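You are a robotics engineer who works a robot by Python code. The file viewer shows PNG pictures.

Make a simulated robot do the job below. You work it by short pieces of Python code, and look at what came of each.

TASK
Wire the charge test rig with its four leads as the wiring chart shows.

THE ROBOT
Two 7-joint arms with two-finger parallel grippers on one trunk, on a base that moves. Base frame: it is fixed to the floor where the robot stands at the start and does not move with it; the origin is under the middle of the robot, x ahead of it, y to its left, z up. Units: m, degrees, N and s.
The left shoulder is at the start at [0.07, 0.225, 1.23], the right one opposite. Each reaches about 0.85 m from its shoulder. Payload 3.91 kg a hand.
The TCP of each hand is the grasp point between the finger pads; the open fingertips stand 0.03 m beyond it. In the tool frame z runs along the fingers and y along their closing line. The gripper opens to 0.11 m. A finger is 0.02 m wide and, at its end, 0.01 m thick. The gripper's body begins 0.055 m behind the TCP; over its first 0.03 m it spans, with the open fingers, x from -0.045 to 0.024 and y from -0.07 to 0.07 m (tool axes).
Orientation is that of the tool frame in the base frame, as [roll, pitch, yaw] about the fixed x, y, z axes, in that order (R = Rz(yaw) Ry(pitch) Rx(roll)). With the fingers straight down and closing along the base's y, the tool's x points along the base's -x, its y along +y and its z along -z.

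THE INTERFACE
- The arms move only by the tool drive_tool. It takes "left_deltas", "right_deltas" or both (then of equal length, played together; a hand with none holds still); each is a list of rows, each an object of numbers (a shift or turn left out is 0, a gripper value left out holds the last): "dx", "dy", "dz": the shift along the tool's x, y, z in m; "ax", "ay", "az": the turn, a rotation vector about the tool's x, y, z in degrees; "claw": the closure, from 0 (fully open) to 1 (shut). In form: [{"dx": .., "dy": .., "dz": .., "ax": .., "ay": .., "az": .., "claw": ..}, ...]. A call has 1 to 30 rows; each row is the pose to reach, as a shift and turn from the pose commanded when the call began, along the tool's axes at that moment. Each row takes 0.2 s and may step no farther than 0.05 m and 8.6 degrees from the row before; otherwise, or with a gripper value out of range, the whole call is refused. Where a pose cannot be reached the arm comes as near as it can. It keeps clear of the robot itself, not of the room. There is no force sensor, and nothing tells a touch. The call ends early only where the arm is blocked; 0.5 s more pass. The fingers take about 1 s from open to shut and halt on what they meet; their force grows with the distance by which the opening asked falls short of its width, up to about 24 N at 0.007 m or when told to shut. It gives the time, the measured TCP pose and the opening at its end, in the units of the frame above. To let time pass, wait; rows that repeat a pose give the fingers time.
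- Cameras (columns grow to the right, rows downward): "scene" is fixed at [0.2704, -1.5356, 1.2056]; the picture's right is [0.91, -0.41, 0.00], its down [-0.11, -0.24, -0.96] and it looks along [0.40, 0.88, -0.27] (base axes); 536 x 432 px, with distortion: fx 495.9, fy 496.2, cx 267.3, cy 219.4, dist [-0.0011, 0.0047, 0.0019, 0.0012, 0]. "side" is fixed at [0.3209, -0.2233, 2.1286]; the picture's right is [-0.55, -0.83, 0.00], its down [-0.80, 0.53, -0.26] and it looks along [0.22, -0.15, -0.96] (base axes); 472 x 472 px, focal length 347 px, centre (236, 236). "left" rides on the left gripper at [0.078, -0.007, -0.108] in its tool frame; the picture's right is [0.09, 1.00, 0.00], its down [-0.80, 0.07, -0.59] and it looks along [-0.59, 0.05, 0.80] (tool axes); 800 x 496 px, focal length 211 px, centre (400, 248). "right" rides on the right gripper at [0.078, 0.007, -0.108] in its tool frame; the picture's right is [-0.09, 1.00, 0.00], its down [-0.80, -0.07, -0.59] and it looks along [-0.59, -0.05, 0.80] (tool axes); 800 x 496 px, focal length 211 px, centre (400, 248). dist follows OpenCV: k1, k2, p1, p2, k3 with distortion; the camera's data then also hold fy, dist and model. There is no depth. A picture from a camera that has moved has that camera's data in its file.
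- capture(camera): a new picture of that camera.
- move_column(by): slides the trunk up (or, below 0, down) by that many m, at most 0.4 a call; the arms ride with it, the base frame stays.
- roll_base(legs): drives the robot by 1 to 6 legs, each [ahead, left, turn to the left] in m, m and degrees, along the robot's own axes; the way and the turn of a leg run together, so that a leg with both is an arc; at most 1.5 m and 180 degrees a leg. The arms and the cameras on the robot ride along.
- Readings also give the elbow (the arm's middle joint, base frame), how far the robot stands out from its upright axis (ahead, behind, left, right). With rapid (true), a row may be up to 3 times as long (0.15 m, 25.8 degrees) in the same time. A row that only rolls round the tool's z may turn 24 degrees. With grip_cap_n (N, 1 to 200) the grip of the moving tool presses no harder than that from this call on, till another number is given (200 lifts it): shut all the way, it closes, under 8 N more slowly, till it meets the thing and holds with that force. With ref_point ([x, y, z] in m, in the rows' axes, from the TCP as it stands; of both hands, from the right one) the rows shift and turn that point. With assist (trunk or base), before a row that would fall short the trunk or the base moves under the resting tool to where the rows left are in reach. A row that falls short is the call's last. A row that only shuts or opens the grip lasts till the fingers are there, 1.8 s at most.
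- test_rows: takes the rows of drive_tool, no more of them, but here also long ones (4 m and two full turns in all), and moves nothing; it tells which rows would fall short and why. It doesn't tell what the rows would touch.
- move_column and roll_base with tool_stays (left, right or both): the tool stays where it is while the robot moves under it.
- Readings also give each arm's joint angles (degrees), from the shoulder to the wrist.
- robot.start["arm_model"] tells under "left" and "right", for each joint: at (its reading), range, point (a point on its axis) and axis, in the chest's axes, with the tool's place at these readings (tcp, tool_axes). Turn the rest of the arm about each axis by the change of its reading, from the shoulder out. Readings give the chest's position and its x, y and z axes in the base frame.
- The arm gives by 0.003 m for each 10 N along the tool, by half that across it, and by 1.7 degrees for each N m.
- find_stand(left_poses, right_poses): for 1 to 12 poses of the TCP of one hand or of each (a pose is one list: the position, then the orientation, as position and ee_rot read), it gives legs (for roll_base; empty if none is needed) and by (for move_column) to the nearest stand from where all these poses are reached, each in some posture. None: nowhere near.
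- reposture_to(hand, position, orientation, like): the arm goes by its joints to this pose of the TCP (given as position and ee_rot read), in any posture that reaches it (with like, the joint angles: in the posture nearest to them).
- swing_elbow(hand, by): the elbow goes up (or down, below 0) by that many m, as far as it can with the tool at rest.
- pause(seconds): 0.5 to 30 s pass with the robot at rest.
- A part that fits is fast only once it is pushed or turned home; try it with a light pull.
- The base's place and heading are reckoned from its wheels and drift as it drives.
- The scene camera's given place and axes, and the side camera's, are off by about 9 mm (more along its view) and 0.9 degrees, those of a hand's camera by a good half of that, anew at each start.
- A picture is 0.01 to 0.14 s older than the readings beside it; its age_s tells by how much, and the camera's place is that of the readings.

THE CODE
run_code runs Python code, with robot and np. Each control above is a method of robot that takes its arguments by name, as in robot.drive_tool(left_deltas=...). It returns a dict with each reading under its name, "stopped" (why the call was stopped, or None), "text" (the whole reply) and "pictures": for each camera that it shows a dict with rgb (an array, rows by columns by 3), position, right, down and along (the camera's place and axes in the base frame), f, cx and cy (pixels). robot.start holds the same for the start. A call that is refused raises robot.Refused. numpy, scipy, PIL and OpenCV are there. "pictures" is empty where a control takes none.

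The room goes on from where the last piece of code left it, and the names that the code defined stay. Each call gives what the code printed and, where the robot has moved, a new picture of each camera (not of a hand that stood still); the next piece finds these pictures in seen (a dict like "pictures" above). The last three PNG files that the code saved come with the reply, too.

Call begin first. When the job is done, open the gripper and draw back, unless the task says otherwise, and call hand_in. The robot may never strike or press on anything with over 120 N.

Request:
begin()

```text
The code runs in /workdir/runs/start0.
time_s: 0.0
left_position: [0.5008, 0.1037, 1.0577]
left_ee_rot: [-180.0, 0.0, 179.9]
left_opening: 0.1099
left_joint angles: [114.4, 25.6, -106.1, 92.9, -83.7, 21.5, 155.4]
left_elbow: [0.329, 0.3367, 1.3391]
right_position: [0.3676, -0.2509, 1.0742]
right_ee_rot: [180.0, 0.0, 180.0]
right_opening: 0.1101
right_joint angles: [-22.5, 127.9, 36.2, 131.6, -70.5, 30.1, 156.2]
right_elbow: [0.1603, -0.4553, 1.401]
trunk travel left (down, up): [-0.725, 0.215]
robot x, y, heading: [0.001, 0.0022, -0.1]
stands out: [0.551, 0.265, 0.409, 0.533]
chest position: [0.0045, -0.0008, 1.23]
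chest axes: [[1.0, 0.0, -0.0038], [0.0, 1.0, 0.0008], [0.0038, -0.0008, 1.0]]
at 0 s; pictures: scene, right, left, side
```

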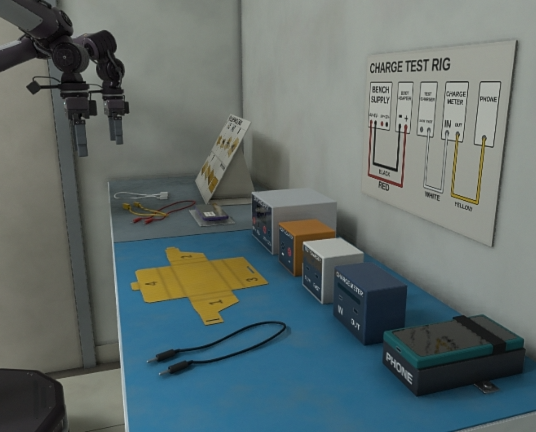

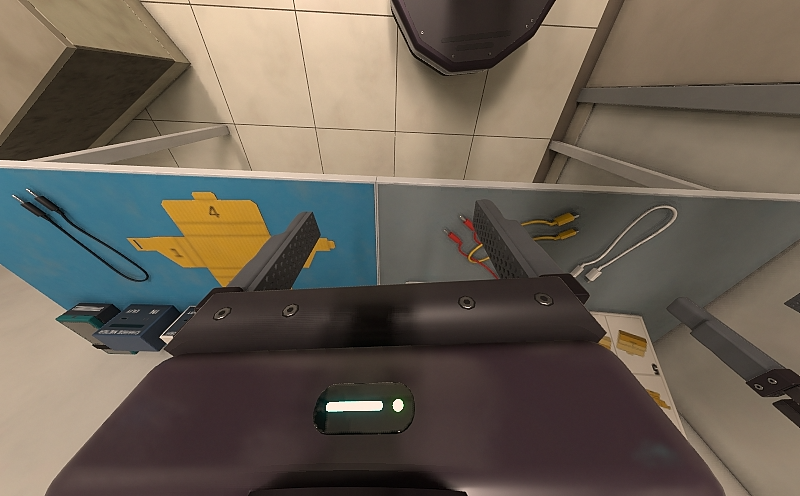

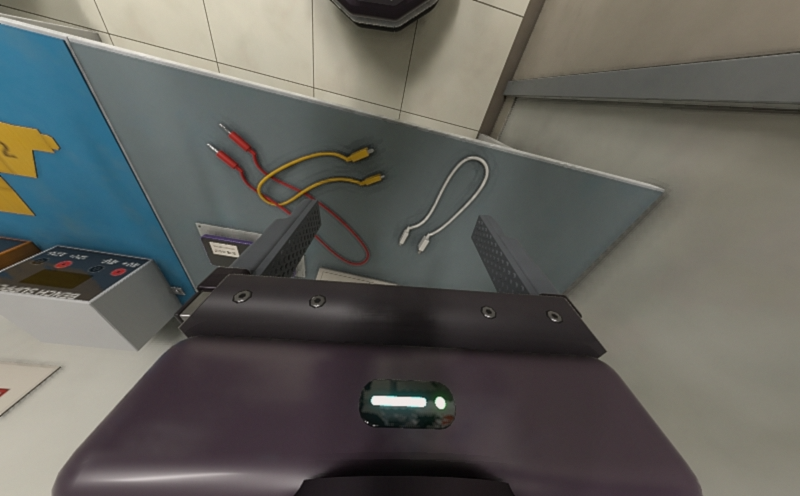

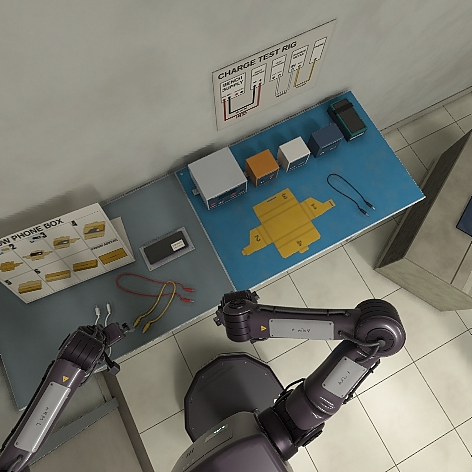

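```python
import cv2, json, os
from PIL import Image
print(robot.start.keys())
for k,v in robot.start.items():
    if k not in('pictures','text'): print(k, v)
for c,p in robot.start['pictures'].items():
    print(c,{k:v for k,v in p.items() if k!='rgb'})
def save(rgb,name,box=None,s=1):
    im=Image.fromarray(np.asarray(rgb).astype(np.uint8))
    if box: im=im.crop(box)
    if s!=1: im=im.resize((int(im.width*s),int(im.height*s)),Image.LANCZOS)
    im.save(name)
P=robot.start['pictures']
save(P['scene']['rgb'],'a.png',(350,30,536,260),5)
save(P['scene']['rgb'],'b.png',(230,170,536,420),4)
save(P['side']['rgb'],'c.png',(0,0,472,400),3)
print(os.getcwd())
```

```text
dict_keys(['stopped', 'text', 'time_s', 'left_position', 'left_ee_rot', 'left_opening', 'left_joint angles', 'left_elbow', 'right_position', 'right_ee_rot', 'right_opening', 'right_joint angles', 'right_elbow', 'trunk travel left (down, up)', 'robot x, y, heading', 'stands out', 'chest position', 'chest axes', 'pictures', 'arm_model'])
stopped None
time_s 0.0
left_position [0.5008, 0.1037, 1.0577]
left_ee_rot [-180.0, 0.0, 179.9]
left_opening 0.1099
left_joint angles [114.4, 25.6, -106.1, 92.9, -83.7, 21.5, 155.4]
left_elbow [0.329, 0.3367, 1.3391]
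right_position [0.3676, -0.2509, 1.0742]
right_ee_rot [180.0, 0.0, 180.0]
right_opening 0.1101
right_joint angles [-22.5, 127.9, 36.2, 131.6, -70.5, 30.1, 156.2]
right_elbow [0.1603, -0.4553, 1.401]
trunk travel left (down, up) [-0.725, 0.215]
robot x, y, heading [0.001, 0.0022, -0.1]
stands out [0.551, 0.265, 0.409, 0.533]
chest position [0.0045, -0.0008, 1.23]
chest axes [[1.0, 0.0, -0.0038], [0.0, 1.0, 0.0008], [0.0038, -0.0008, 1.0]]
arm_model {'left': {'at': [114.45, 25.61, -106.15, 92.91, -83.73, 21.47, 155.38], 'range': [[-66.0, 170.0], [-23.0, 147.0], [-147.0, 147.0], [2.0, 144.0], [-84.0, 84.0], [-115.0, 115.0], [-172.0, 172.0]], 'point': [[0.0653, 0.1559, 0.0003], [0.0653, 0.2259, 0.0003], [0.1391, 0.2649, 0.0341], [0.321, 0.3384, 0.1115], [0.4664, 0.0933, 0.091], [0.4919, 0.1047, 0.0214], [0.4923, 0.1047, -0.0336]], 'axis': [[0.0, -1.0, 0.0008], [-0.4173, 0.0007, 0.9088], [-0.8195, -0.4325, -0.376], [0.2916, 0.2501, -0.9233], [-0.8435, -0.388, -0.3715], [-0.4166, 0.9091, -0.0036], [-0.0068, 0.0008, 1.0]], 'slides': [False, False, False, False, False, False, False], 'tcp': [0.4932, 0.1046, -0.1686], 'tool_axes': [[-1.0, 0.0, -0.0068], [0.0, 1.0, -0.0008], [0.0068, -0.0008, -1.0]]}, 'right': {'at': [-22.54, 127.86, 36.2, 131.64, -70.54, 30.12, 156.23], 'range': [[-66.0, 170.0], [-23.0, 147.0], [-147.0, 147.0], [2.0, 144.0], [-84.0, 84.0], [-115.0, 115.0], [-172.0, 172.0]], 'point': [[0.0653, -0.1541, 0.0006], [0.0653, -0.2241, 0.0006], [0.0863, -0.2951, 0.0518], [0.1537, -0.4535, 0.1736], [0.322, -0.2338, 0.1027], [0.3569, -0.249, 0.0381], [0.3573, -0.249, -0.0169]], 'axis': [[0.0, -1.0, 0.0008], [-0.9251, 0.0003, 0.3798], [0.2331, -0.7891, 0.5684], [-0.3045, 0.4959, 0.8133], [0.7878, -0.3488, 0.5076], [0.4033, 0.915, 0.0027], [0.0072, -0.0002, -1.0]], 'slides':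 [False, False, False, False, False, False, False], 'tcp': [0.3583, -0.2491, -0.1519], 'tool_axes': [[-1.0, 0.0004, -0.0072], [0.0004, 1.0, -0.0002], [0.0072, -0.0002, -1.0]]}}
scene {'position': array([ 0.2704, -1.5356,  1.2056]), 'right': array([ 0.9107, -0.4132,  0.    ]), 'down': array([-0.1102, -0.243 , -0.9637]), 'along': array([ 0.3982,  0.8776, -0.2668]), 'f': 495.9, 'cx': 267.3, 'cy': 219.4, 'fy': 496.2, 'dist': array([-0.0011,  0.0047,  0.0019,  0.0012,  0.    ]), 'model': 'radial', 'age_s': 0.07}
right {'position': array([ 0.2882, -0.2446,  1.1831]), 'right': array([0.0884, 0.9961, 0.0013]), 'down': array([ 0.8017, -0.0718,  0.5934]), 'along': array([ 0.5912, -0.0515, -0.8049]), 'f': 210.9, 'cx': 400.0, 'cy': 248.0, 'age_s': 0.052}
left {'position': array([0.4241, 0.0965, 1.1662]), 'right': array([-0.0894,  0.996 ,  0.0023]), 'down': array([0.8017, 0.0705, 0.5936]), 'along': array([ 0.5911,  0.055 , -0.8048]), 'f': 210.9, 'cx': 400.0, 'cy': 248.0, 'age_s': 0.042}
side {'position': array([ 0.3209, -0.2233,  2.1286]), 'right': array([-0.5532, -0.833 ,  0.    ]), 'down': array([-0.8035,  0.5336, -0.2639]), 'along': array([ 0.2198, -0.146 , -0.9646]), 'f': 346.8, 'cx': 236.0, 'cy': 236.0, 'age_s': 0.077}
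/workdir/runs/start0
at 0 s; pictures: a.png, b.png, c.png
```

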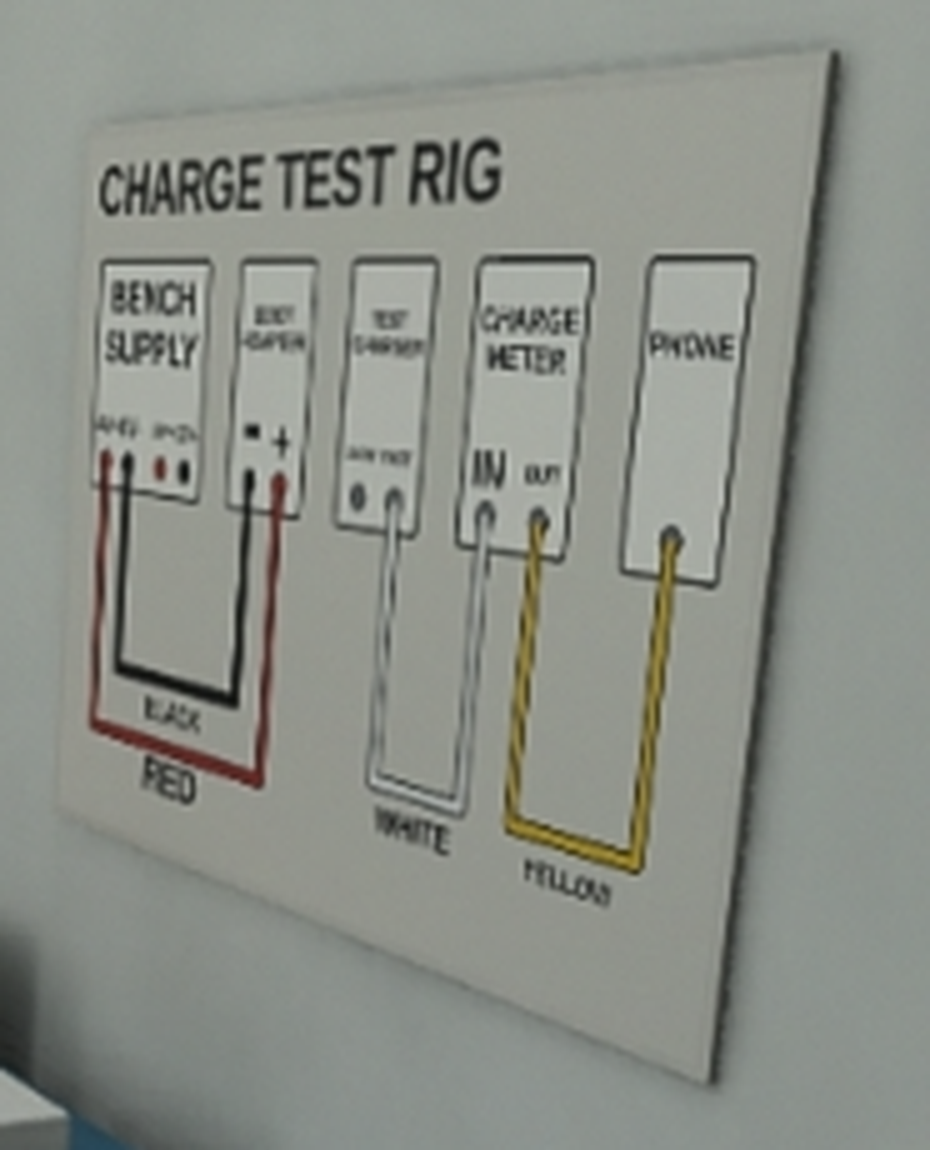

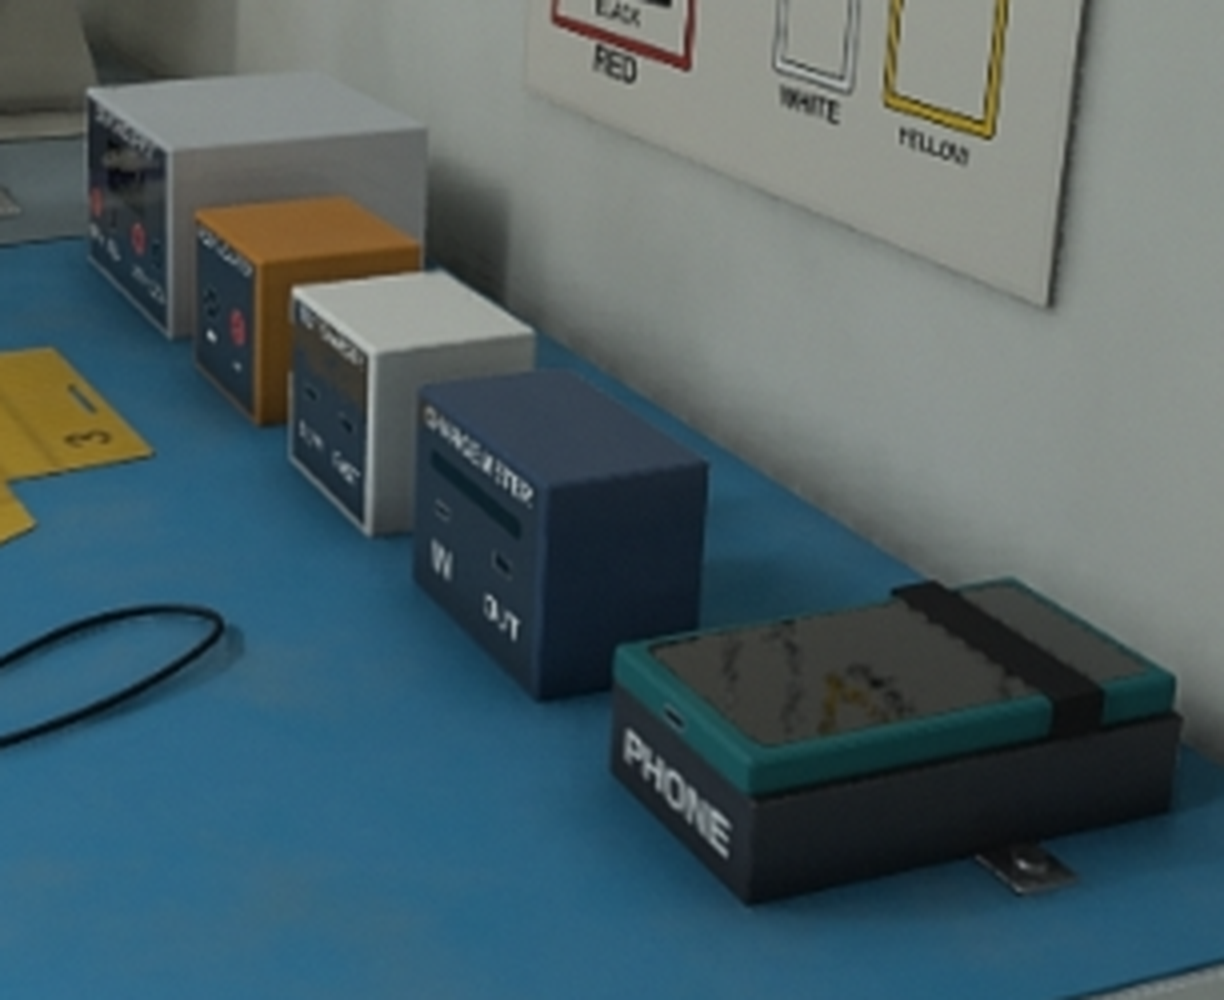

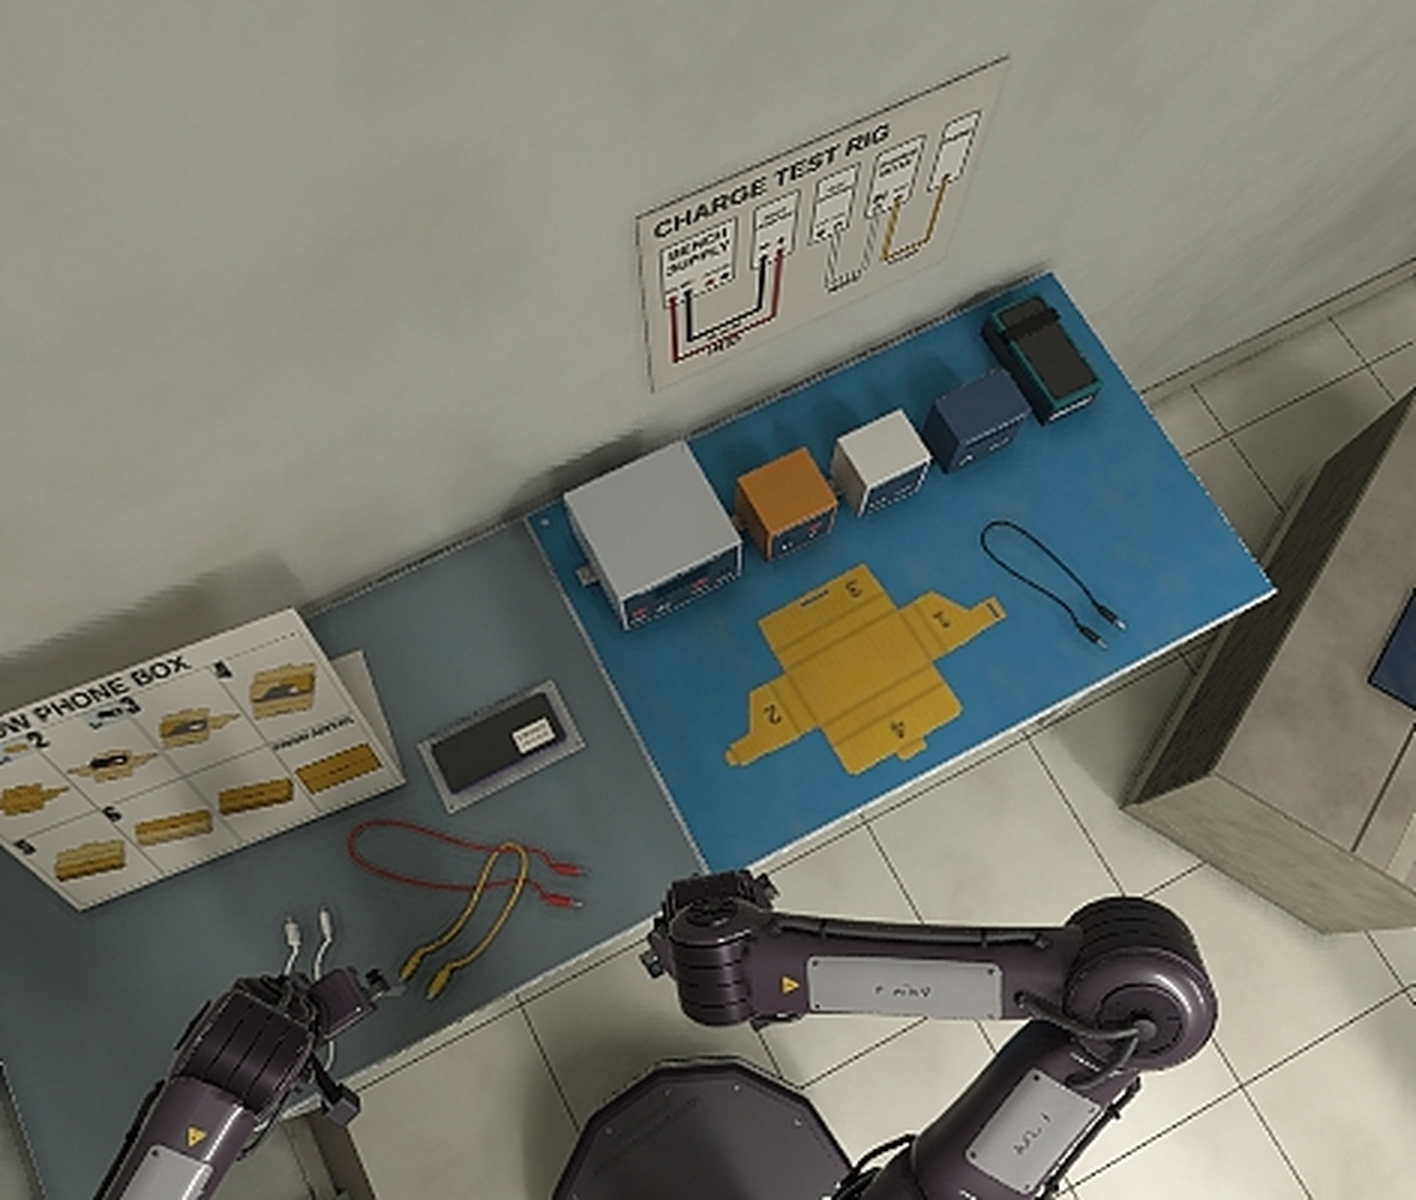

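```python
from scipy.spatial.transform import Rotation as Rot
np.set_printoptions(precision=4,suppress=True,linewidth=160)
def ray(p,u,v):
    x=(u-p['cx'])/p['f']; y=(v-p['cy'])/p.get('fy',p['f'])
    if 'dist' in p:
        K=np.array([[p['f'],0,p['cx']],[0,p['fy'],p['cy']],[0,0,1]])
        x,y=cv2.undistortPoints(np.array([[[u,v]]],float),K,np.array(p['dist'],float))[0,0]
    d=np.array(p['along'])+x*np.array(p['right'])+y*np.array(p['down'])
    return np.array(p['position']),d/np.linalg.norm(d)
def onz(p,u,v,z):
    o,d=ray(p,u,v); return o+d*(z-o[2])/d[2]
def proj(p,X):
    d=np.array(X)-np.array(p['position']); z=d@p['along']
    return np.array([p['cx']+p['f']*(d@p['right'])/z,p['cy']+p.get('fy',p['f'])*(d@p['down'])/z])
def tri(obs):
    A=np.zeros((3,3));b=np.zeros(3)
    for p,u,v in obs:
        o,d=ray(p,u,v);M=np.eye(3)-np.outer(d,d);A+=M;b+=M@o
    X=np.linalg.solve(A,b)
    return X,[np.round(proj(p,X)-[u,v],1) for p,u,v in obs]
S=P['scene'];D=P['side']
def sc(u,v): return (S,230+u/4,170+v/4)
def sd(u,v): return (D,u/3,v/3)
print('supply top FL',tri([sc(88,92),sd(622,598)]))
print('supply top FR',tri([sc(170,152),sd(741,541)]))
print('supply bot FR',tri([sc(172,337),sd(741,573)]))
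print('adapter top FR',tri([sc(262,262),sd(836,500)]))
print('charger top FR',tri([sc(372,352),sd(930,458)]))
print('meter top FR',tri([sc(548,486),sd(1031,410)]))
print('phone bot FR',tri([sc(750,903),sd(1095,403)]))
print('black plug1',tri([(S,149,361),sd(1103,646)]))
print('black plug2',tri([(S,161,375),sd(1123,627)]))
print('mat corner',tri([(S,113,243),sd(708,872)]))
```

```text
supply top FL (array([ 0.7572, -0.3901,  0.9353]), [array([ 3.6, -1.5]), array([0.7, 2.7])])
supply top FR (array([ 0.7393, -0.5531,  0.9353]), [array([ 4.1, -1.8]), array([0.6, 2.7])])
supply bot FR (array([ 0.7393, -0.5577,  0.8261]), [array([ 4.2, -1.8]), array([0.7, 2.6])])
adapter top FR (array([ 0.7267, -0.692 ,  0.9119]), [array([ 5. , -2.3]), array([0.6, 2.9])])
charger top FR (array([ 0.7092, -0.8283,  0.9112]), [array([ 5.2, -2.5]), array([0.4, 2.7])])
meter top FR (array([ 0.6931, -0.9808,  0.9112]), [array([ 5.5, -2.9]), array([0.2, 2.4])])
phone bot FR (array([ 0.6791, -1.1169,  0.825 ]), [array([ 6.1, -3.6]), array([0.2, 2.2])])
black plug1 (array([ 0.3877, -0.8994,  0.8264]), [array([ 8.7, -2.6]), array([1.6, 2.7])])
black plug2 (array([ 0.3948, -0.939 ,  0.8252]), [array([ 8.3, -2.6]), array([1.4, 2.5])])
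mat corner (array([ 0.424 , -0.3023,  0.8195]), [array([ 7.2, -1.5]), array([2.3, 4.3])])
at 0 s; pictures: none, as the robot has not moved
```

```python
import time,datetime
for n,(u,v),z in [('cab floor corner',(1130,805),0),('cab top corner',(1215,772),0.3),('cab top corner',(1215,772),0.5),('cab top corner',(1215,772),0.75),('table FR',(1275,592),.825),('table BR',(1052,272),.825),('mat FL',(708,872),.825),('mat BL',(528,518),.825),
  ('white1',(291,918),.83),('white2',(325,910),.83),('y1',(403,980),.83),('y2',(433,996),.83),('r1',(586,873),.83),('r2',(582,905),.83),('blank',(865,565),.825),('blank',(760,620),.825),('blank',(1003,610),.825),('blank',(728,760),.825),('blank',(915,757),.825)]:
    print(n,onz(D,u/3,v/3,z))
ST={k:v for k,v in robot.start.items()}
def upd(r):
    for k,v in r.items():
        if k not in('pictures','text'): ST[k]=v
    return r
def pose(h):
    return np.array(ST[h+'_position'],float),Rot.from_euler('xyz',ST[h+'_ee_rot'],degrees=True).as_matrix()
r=robot.capture(camera='left'); print(r.keys()); print(r['text'])
r=robot.test_rows(left_deltas=[{'dz':0.1}]); print(r)
```

```text
cab floor corner [ 0.1498 -1.1575  0.    ]
cab top corner [ 0.1359 -1.1911  0.3   ]
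cab top corner [ 0.1562 -1.0852  0.5   ]
cab top corner [ 0.1815 -0.9529  0.75  ]
table FR [ 0.3319 -1.1426  0.825 ]
table BR [ 0.8912 -1.2079  0.825 ]
mat FL [ 0.4416 -0.3035  0.825 ]
mat BL [ 0.9785 -0.3646  0.825 ]
white1 [0.6773 0.1538 0.83  ]
white2 [0.6628 0.1145 0.83  ]
y1 [0.5369 0.0753 0.83  ]
y2 [0.5006 0.0544 0.83  ]
r1 [ 0.5238 -0.1765  0.83  ]
r2 [ 0.4933 -0.1517  0.83  ]
blank [ 0.6674 -0.7078  0.825 ]
blank [ 0.6808 -0.5453  0.825 ]
blank [ 0.5132 -0.8232  0.825 ]
blank [ 0.5462 -0.4037  0.825 ]
blank [ 0.4168 -0.6057  0.825 ]
dict_keys(['stopped', 'text', 'taken', 'pictures'])
taken
{'stopped': None, 'text': 'every row is in reach', 'every row is in reach': '', 'pictures': {}}
at 0 s; pictures: scene, side
```

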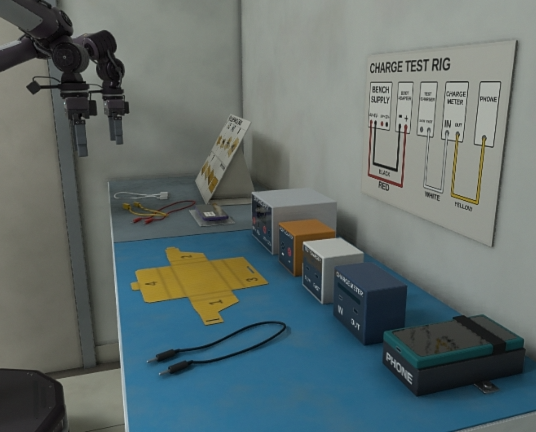

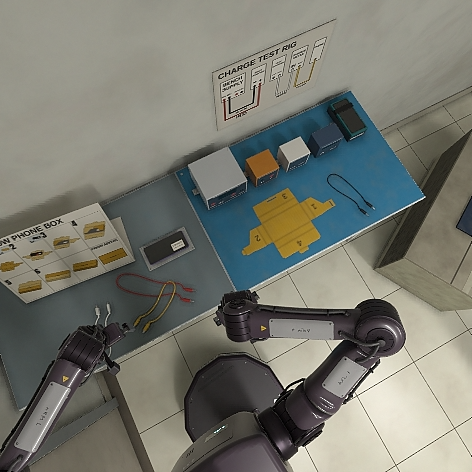

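```python
RD=np.diag([-1.,1,-1])
def Rz(a): return Rot.from_euler('z',a,degrees=True).as_matrix()
def Ry(a): return Rot.from_euler('y',a,degrees=True).as_matrix()
def Rx(a): return Rot.from_euler('x',a,degrees=True).as_matrix()
def ORI(yaw,tilt=0,top=False):
    # fingers lean 'tilt' from straight down toward heading yaw; top: camera on the leading side
    R=Rz(yaw)@Ry(-tilt)@RD
    return R@Rz(180) if top else R
def eul(R): return [float(x) for x in Rot.from_matrix(R).as_euler('xyz',degrees=True)]
def mkrows(p0,R0,way,step=0.03,astep=7.0):
    rows=[];pa,Ra=p0,R0
    for p,R in way:
        p=np.array(p,float);rv=Rot.from_matrix(Ra.T@R).as_rotvec()
        n=max(1,int(np.ceil(max(np.linalg.norm(p-pa)/step,np.degrees(np.linalg.norm(rv))/astep))))
        for i in range(1,n+1):
            rows.append((pa+(p-pa)*i/n,Ra@Rot.from_rotvec(rv*i/n).as_matrix()))
        pa,Ra=p,R
    return rows
def torel(p0,R0,rows):
    out=[]
    for p,R in rows:
        d=R0.T@(p-p0);a=Rot.from_matrix(R0.T@R).as_rotvec(degrees=True)
        out.append(dict(dx=float(d[0]),dy=float(d[1]),dz=float(d[2]),ax=float(a[0]),ay=float(a[1]),az=float(a[2])))
    return out
CMD={}
def sync(h=None):
    for k in ([h] if h else ['left','right']): CMD[k]=pose(k)
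sync()
def err(h):
    p,R=pose(h);pc,Rc=CMD[h]
    return (p-pc)*1000,Rot.from_matrix(R@Rc.T).as_rotvec(degrees=True)
def go(h,p=None,R=None,step=0.03,astep=7.0,claw=None,way=None,quiet=False,**kw):
    p0,R0=CMD[h]
    if way is None: way=[(p0 if p is None else p,R0 if R is None else R)]
    rows=mkrows(p0,R0,way,step,astep)
    while rows:
        ch,rows=rows[:22],rows[22:]
        rel=torel(*CMD[h],ch)
        if claw is not None:
            for x in rel: x['claw']=claw
        r=upd(robot.drive_tool(**{h+'_deltas':rel},**kw))
        if r['stopped']:
            print('STOPPED',r['stopped']);print(r['text'][:600]);sync(h);return r
        CMD[h]=ch[-1]
    e=err(h)
    if not quiet: print(h,np.array(ST[h+'_position']),'err mm',e[0].round(1),'deg',e[1].round(2),'open',ST[h+'_opening'],'J',ST[h+'_joint angles'])
    return r
def test(h,way):
    p0,R0=CMD[h]
    rows=mkrows(p0,R0,way,0.15,40)
    return robot.test_rows(**{h+'_deltas':torel(p0,R0,rows)})['text']
SHOTS=[]
def shot(c,name=None,box=None,s=1):
    p=robot.capture(camera=c)['pictures'][c]
    p=dict(p);p['cam']=c
    if c in('left','right'): p['tcp']=pose(c);p['cmd']=CMD[c]
    p['base']=list(ST['robot x, y, heading']);p['id']=len(SHOTS)
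    SHOTS.append(p)
    if name: save(p['rgb'],name,box,s)
    return p
shot('left');shot('right')
r=go('left',[0.56,0.06,0.93]);print(r['text']);print(r['pictures'].keys())
p=shot('left','a.png',(150,0,650,320),3)
```

```text
left [0.5582 0.0584 0.9312] err mm [-1.8 -1.6  1.2] deg [ 0.1  0.1 -0. ] open 0.1099 J [103.4, 9.8, -119.6, 72.8, -67.4, 20.4, 153.6]
time_s: 2.2
left_position: [0.5582, 0.0584, 0.9312]
left_ee_rot: [179.9, -0.1, 179.9]
left_opening: 0.1099
left_joint angles: [103.4, 9.8, -119.6, 72.8, -67.4, 20.4, 153.6]
left_elbow: [0.365, 0.2571, 1.2861]
right_position: [0.3676, -0.2514, 1.0742]
right_ee_rot: [180.0, -0.1, 180.0]
right_opening: 0.1101
right_joint angles: [-22.3, 127.8, 36.2, 131.6, -70.7, 30.4, 156.1]
right_elbow: [0.1586, -0.4543, 1.4022]
left joints allow a turn about the tool's z of: [340.0, -30.0]
trunk travel left (down, up): [-0.725, 0.215]
robot x, y, heading: [0.001, 0.0022, -0.1]
stands out: [0.608, 0.265, 0.336, 0.533]
chest position: [0.0055, -0.0015, 1.2277]
chest axes: [[1.0, 0.0, -0.004], [0.0, 1.0, 0.001], [0.004, -0.001, 1.0]]
dict_keys([])
at 2 s; pictures: scene, left, side, a.png
```

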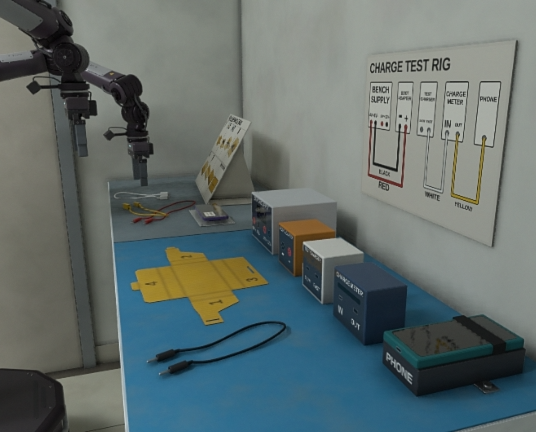

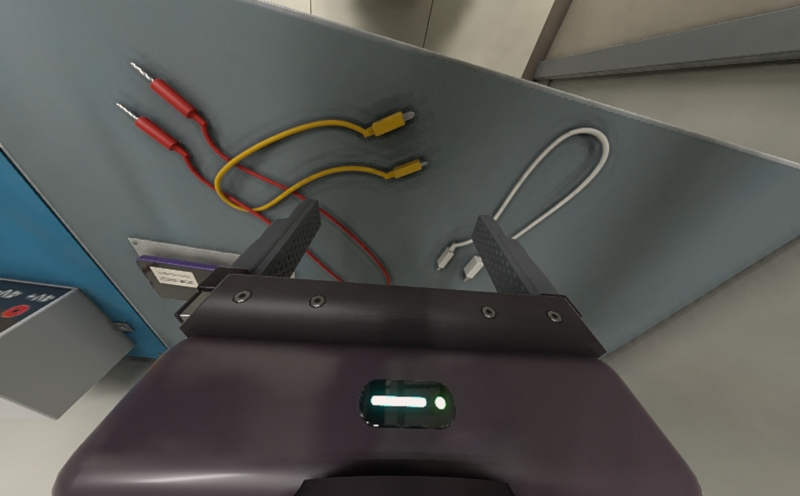

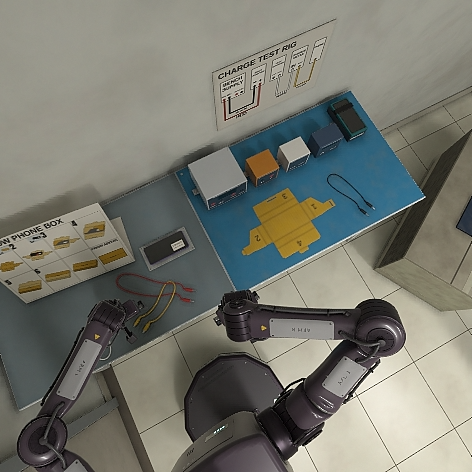

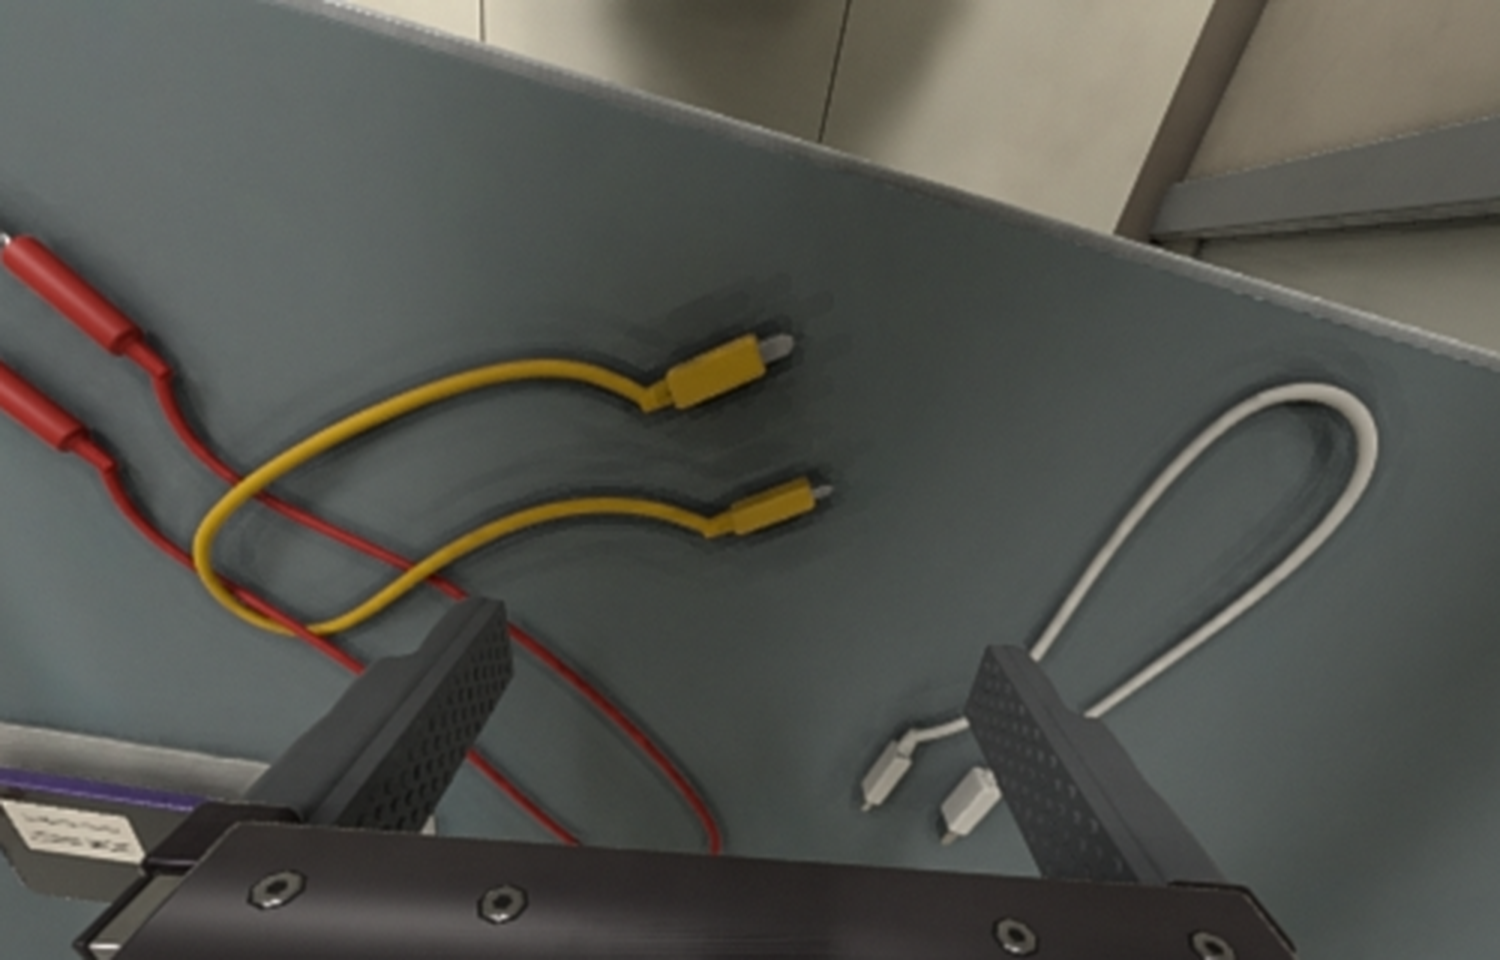

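```python
a=SHOTS[0];b=SHOTS[2]
def bb(u,v): return (b,150+u/3,v/3)
print('y1 tip',tri([(a,374,150),bb(793,342)]))
print('y2 tip',tri([(a,384,177),bb(832,490)]))
print('r1 tip',tri([(a,220,123),(b,131,62)]))
print('r2 tip',tri([(a,207,142),(b,117,104)]))
print('w1 tip',tri([(a,400,246),bb(866,808)]))
print('w2 tip',tri([(a,419,253),bb(945,842)]))
print(test('left',[([0.60,0.04,0.90],ORI(0,25))]))
go('left',[0.60,0.04,0.90],ORI(0,25))
p=shot('left','a.png',(100,0,700,300),2.5)
```

```text
y1 tip (array([0.4927, 0.066 , 0.8415]), [array([-0.2, -0.3]), array([0.3, 0.5])])
y2 tip (array([0.5287, 0.082 , 0.8435]), [array([-0.1, -0.5]), array([0.2, 0.9])])
r1 tip (array([ 0.4791, -0.143 ,  0.8346]), [array([ 0.1, -0. ]), array([-0.1,  0. ])])
r2 tip (array([ 0.5068, -0.1753,  0.83  ]), [array([-0.1,  0.4]), array([ 0.2, -0.8])])
w1 tip (array([0.6627, 0.1195, 0.8326]), [array([ 0.4, -0.6]), array([-0.6,  0.9])])
w2 tip (array([0.6745, 0.1576, 0.837 ]), [array([ 0.1, -0.1]), array([-0.1,  0.2])])
every row is in reach
left [0.5995 0.0388 0.9009] err mm [-0.5 -1.2  0.9] deg [0.09 0.1  0.04] open 0.1099 J [95.4, 13.5, -114.8, 80.5, -58.0, -14.3, 157.3]
at 3 s; pictures: scene, left, side, a.png
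```

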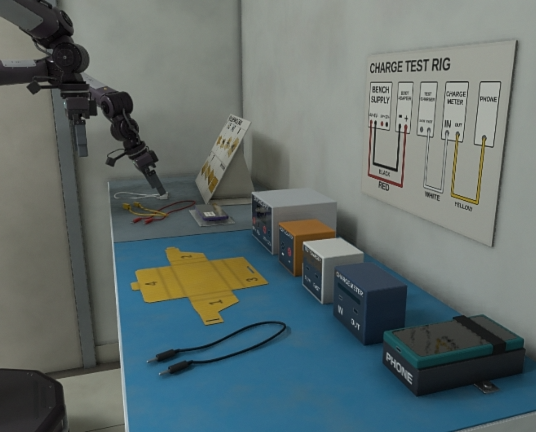

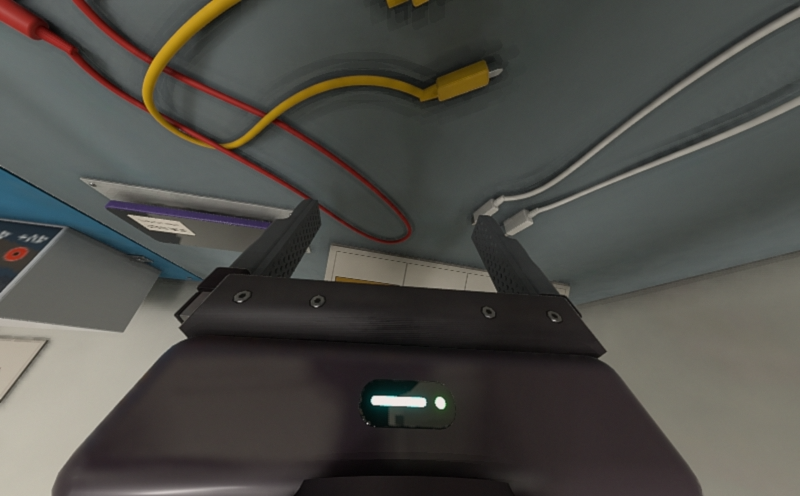

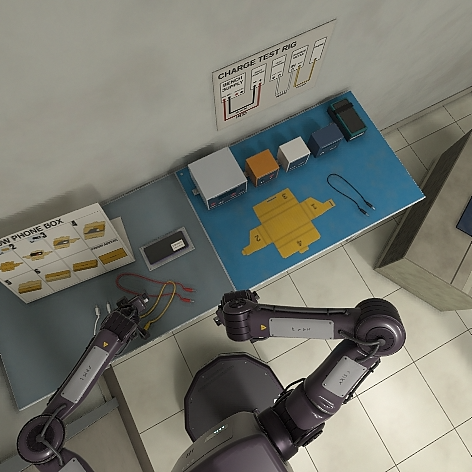

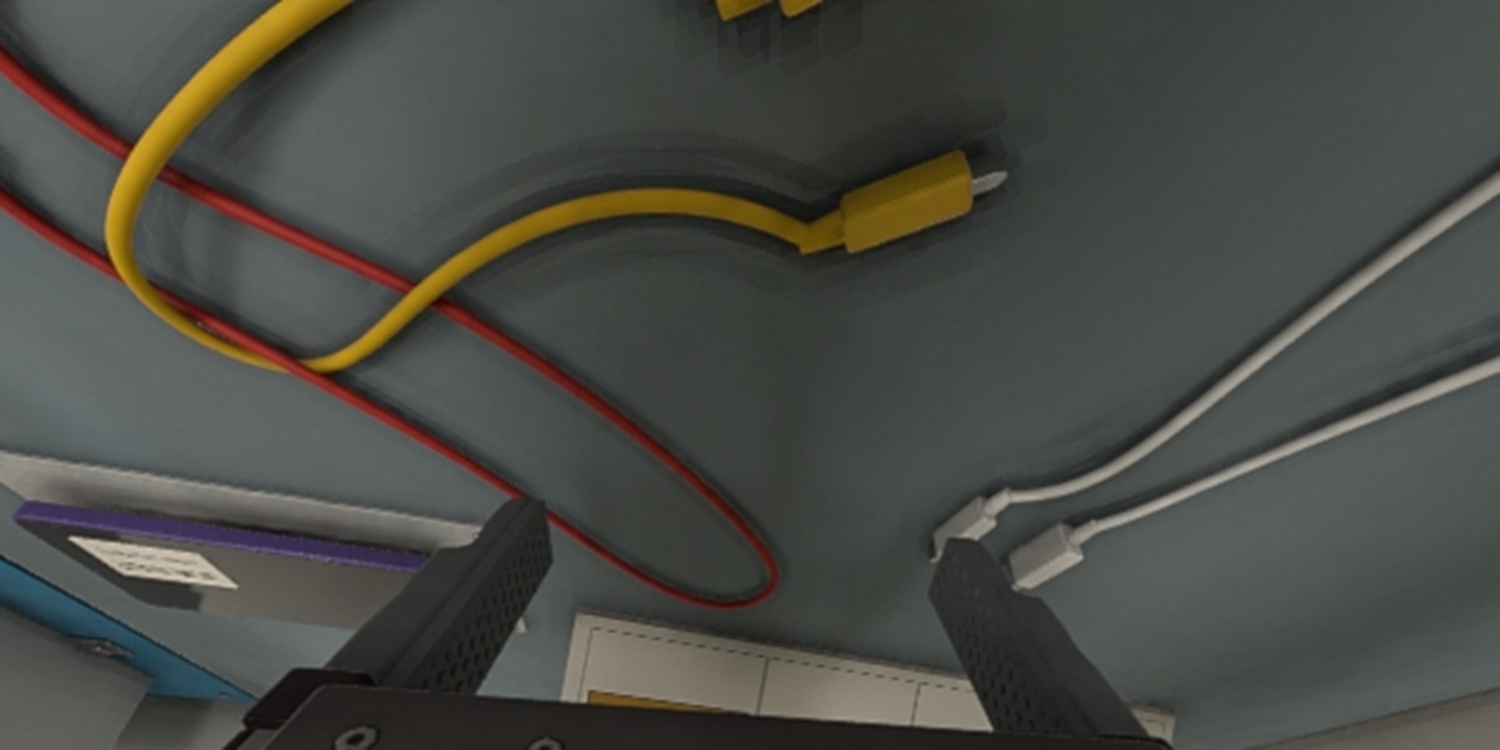

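```python
def campose_to_tcp(h,c,R):
    off=np.array([0.078,-0.007 if h=='left' else 0.007,-0.108])
    return np.array(c)-R@off
R=ORI(-70,25);p=campose_to_tcp('left',[0.495,0.135,0.95],R);print(p)
print(test('left',[(p,R)]))
go('left',p,R)
p=shot('left','a.png',(200,0,600,250),3.5)
R=ORI(-70,0);p=campose_to_tcp('left',[0.545,-0.04,1.0],R);print(p)
print(test('left',[(p,R)]))
go('left',p,R)
p=shot('left','b.png',(200,0,600,250),3.5)
```

```text
[0.5414 0.0281 0.8851]
every row is in reach
left [0.541  0.0282 0.8848] err mm [-0.4  0.1 -0.3] deg [ 0.19  0.07 -0.  ] open 0.1099 J [101.9, 23.7, -127.3, 91.1, -31.8, 10.5, 91.4]
[ 0.5783 -0.1109  0.892 ]
left hand would fall short: row 1 (row 1: the arm can't take that pose from this posture; short by 0.018 m and 3.0 degrees; no clear posture reaches the last pose from here; it does with the base 0.1 m ahead and 0.0 to the left; it does with the tool turned by [-6.0, -14.0, 0.0] degrees about the base axes; with assist the robot looks for a place from which the rows are in reach)
left [ 0.5744 -0.0945  0.8929] err mm [-3.9 16.4  0.9] deg [-2.81 -1.34  0.01] open 0.1099 J [93.6, -20.5, -129.0, 38.7, -60.9, 32.5, 87.6]
at 8 s; pictures: scene, left, side, a.png, b.png
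```

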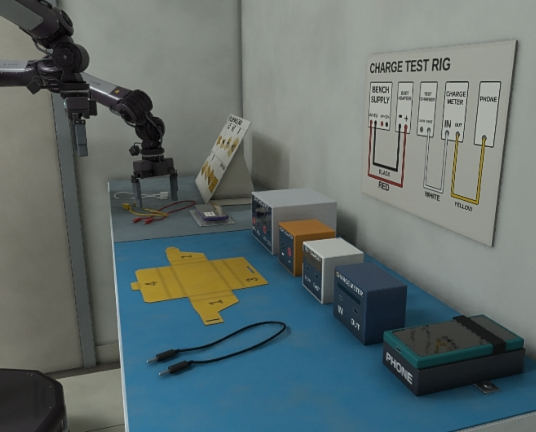

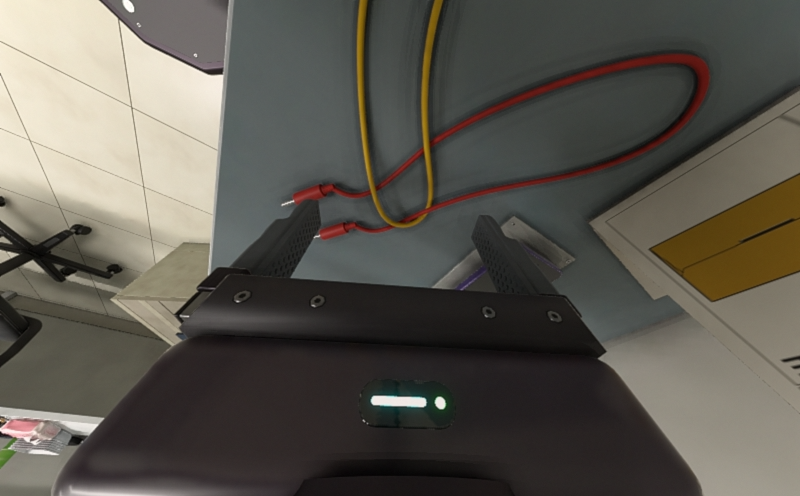

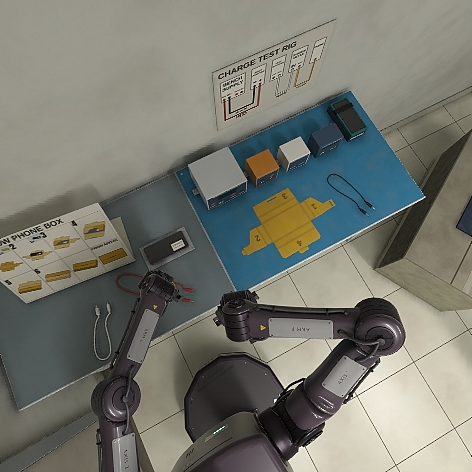

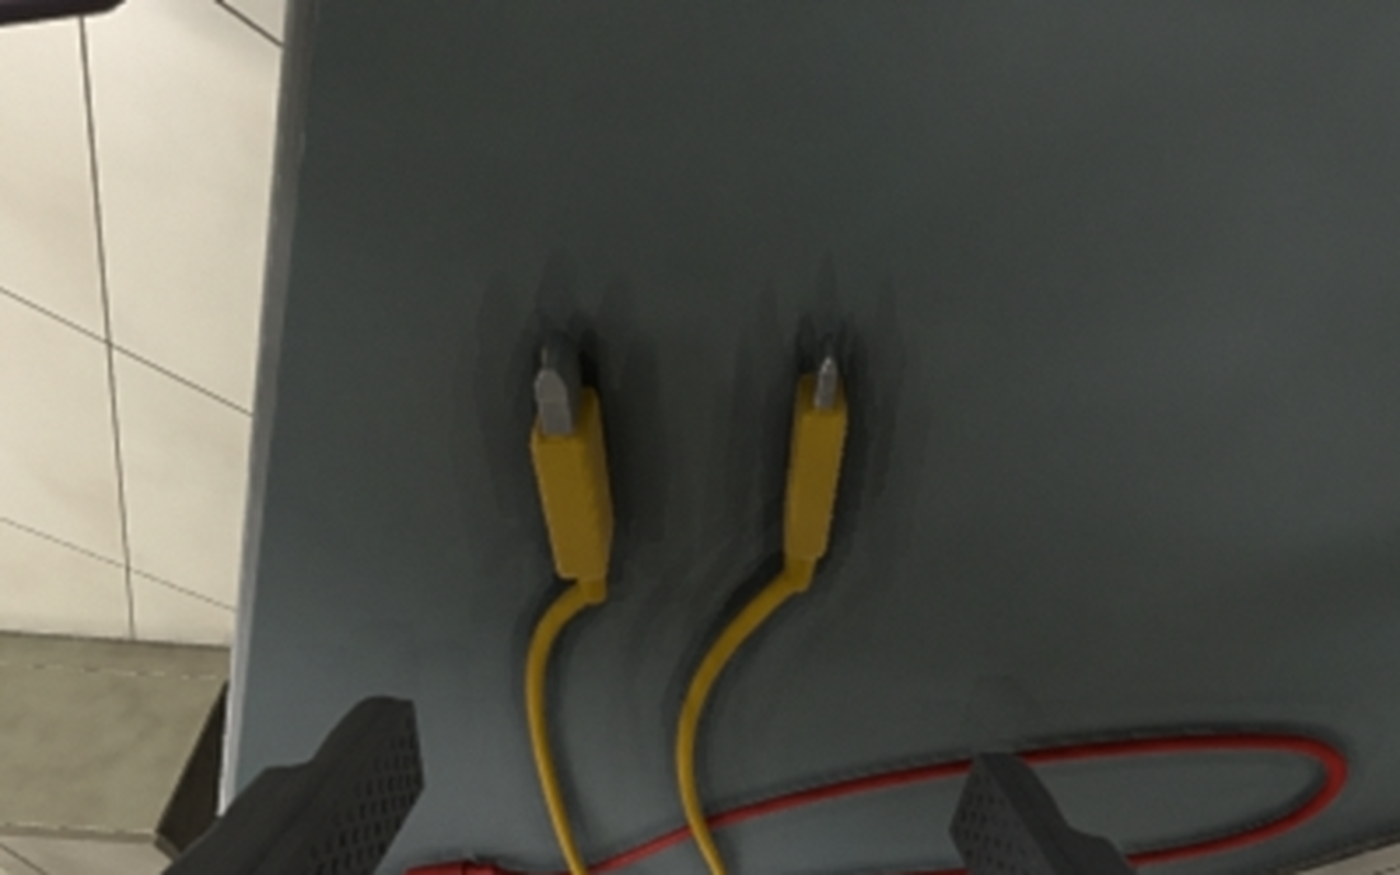

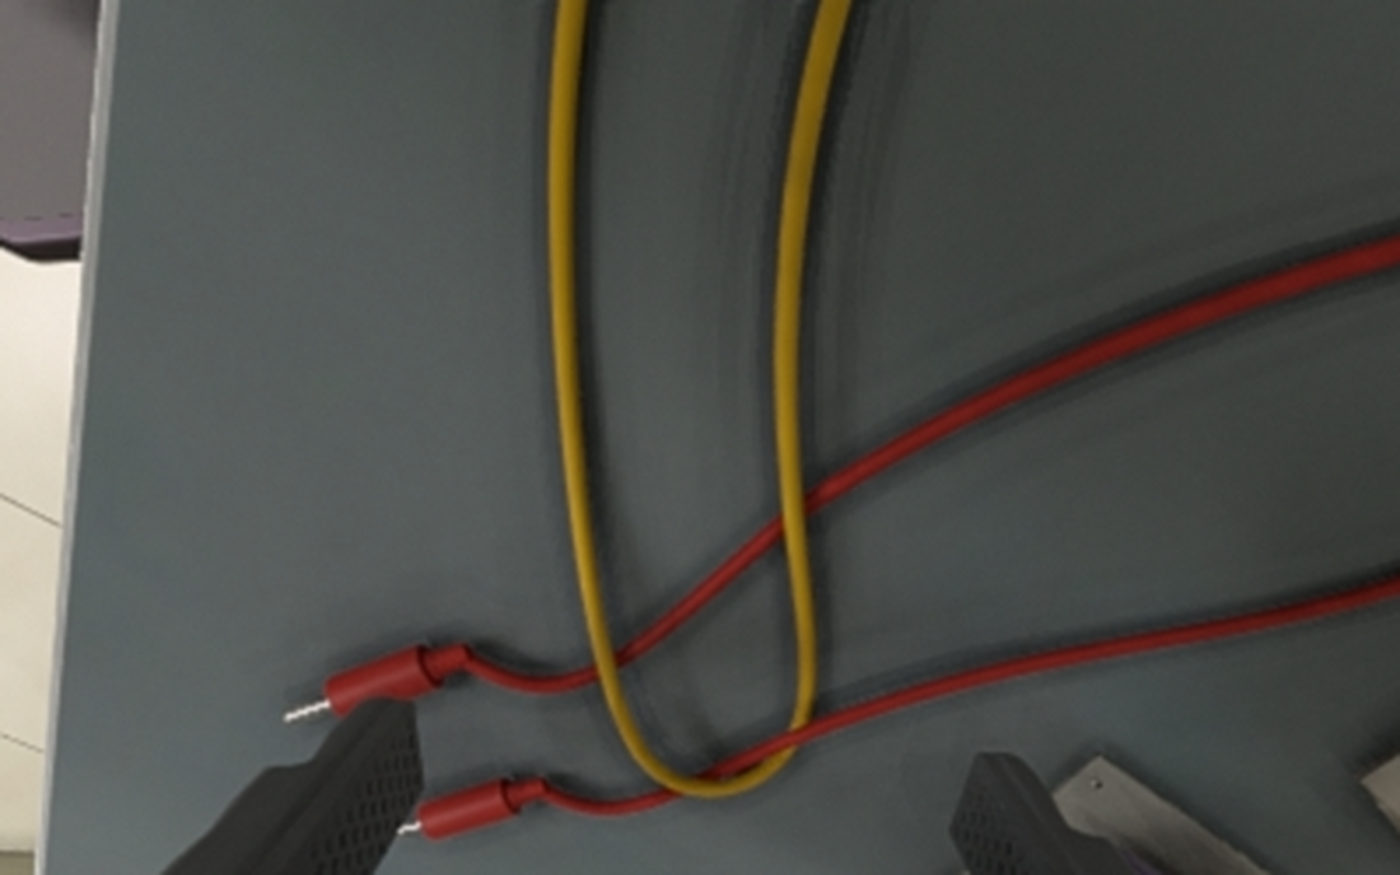

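```python
sync('left')
def safe_go(h,p=None,R=None,way=None,**kw):
    if way is None: way=[(CMD[h][0] if p is None else p,CMD[h][1] if R is None else R)]
    t=test(h,way)
    if 'every row' not in t:
        print('NOT MOVED:',t);return None
    return go(h,way=way,**kw)
safe_go('left',way=[([0.53,-0.02,0.97],ORI(-70,0)),([0.45,0.15,1.08],ORI(-120,0)),([0.42,0.2,1.1],ORI(-180,0)),([0.45,0.2,1.1],ORI(0,30,True))])
safe_go('right',way=[([0.37,-0.25,1.1],ORI(-90,0)),([0.37,-0.25,1.1],ORI(-180,0)),([0.43,-0.22,1.1],ORI(0,30,True))])
print(ST['stands out'])
```

```text
left [0.4498 0.2012 1.0979] err mm [-0.2  1.2 -2.1] deg [-0.43  0.3  -0.15] open 0.1099 J [143.9, 53.8, -125.8, 134.2, -68.5, -0.7, -14.0]
NOT MOVED: right hand would fall short: row 1, 2, 3, 4, 5, 6, 7 (row 1: joint 5, 7 at its end (1 is at the shoulder); short by 0.003 m and 11.0 degrees; another posture of the arm reaches the last pose; with assist the robot looks for a place from which the rows are in reach)
[0.476, 0.265, 0.532, 0.532]
at 14 s; pictures: scene, left, side
```

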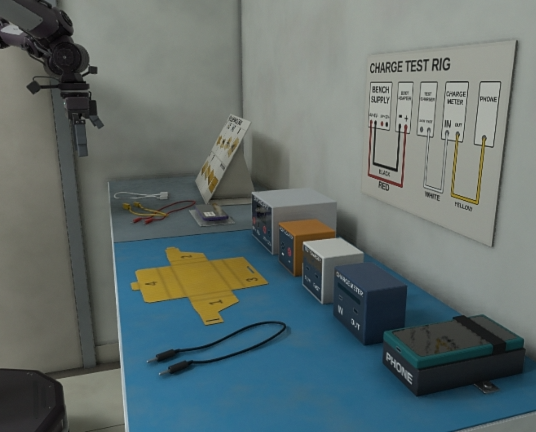

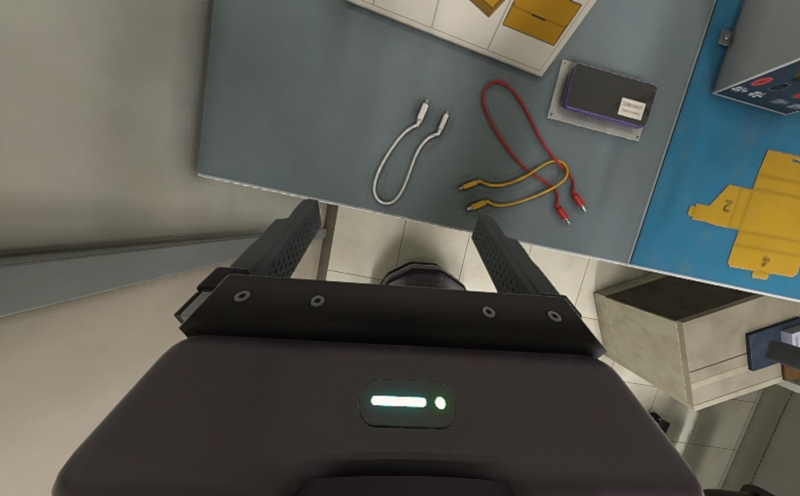

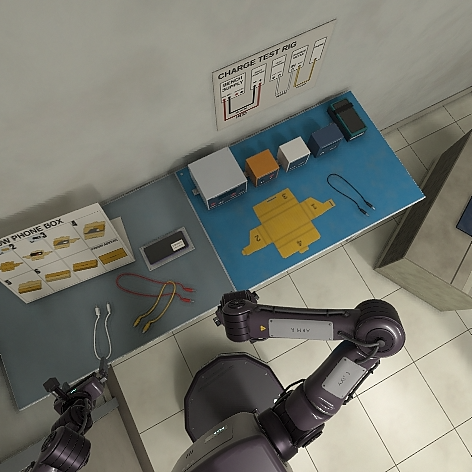

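```python
shot('left')
safe_go('right',way=[([0.37,-0.25,1.1],ORI(90,0)),([0.40,-0.25,1.1],ORI(180,0)),([0.45,-0.22,1.1],ORI(0,30,True))])
print(ST['stands out'])
def roll(legs,**kw):
    r=upd(robot.roll_base(legs=legs,**kw));sync();print(r['stopped'],ST['robot x, y, heading'],ST['left_position'],ST['right_position']);return r
r=roll([[0,-0.05,-6.2],[0,-0.6,0]])
```

```text
NOT MOVED: right hand would fall short: row 7 (row 7: joint 1, 7 at its end (1 is at the shoulder); short by 0.024 m and 145.0 degrees; another posture of the arm reaches the last pose; with assist the robot looks for a place from which the rows are in reach)
[0.476, 0.265, 0.532, 0.532]
None [-0.0652, -0.6376, -7.1] [0.401, -0.4936, 1.0984] [0.2649, -0.93, 1.075]
at 18 s; pictures: scene, right, left, side
```

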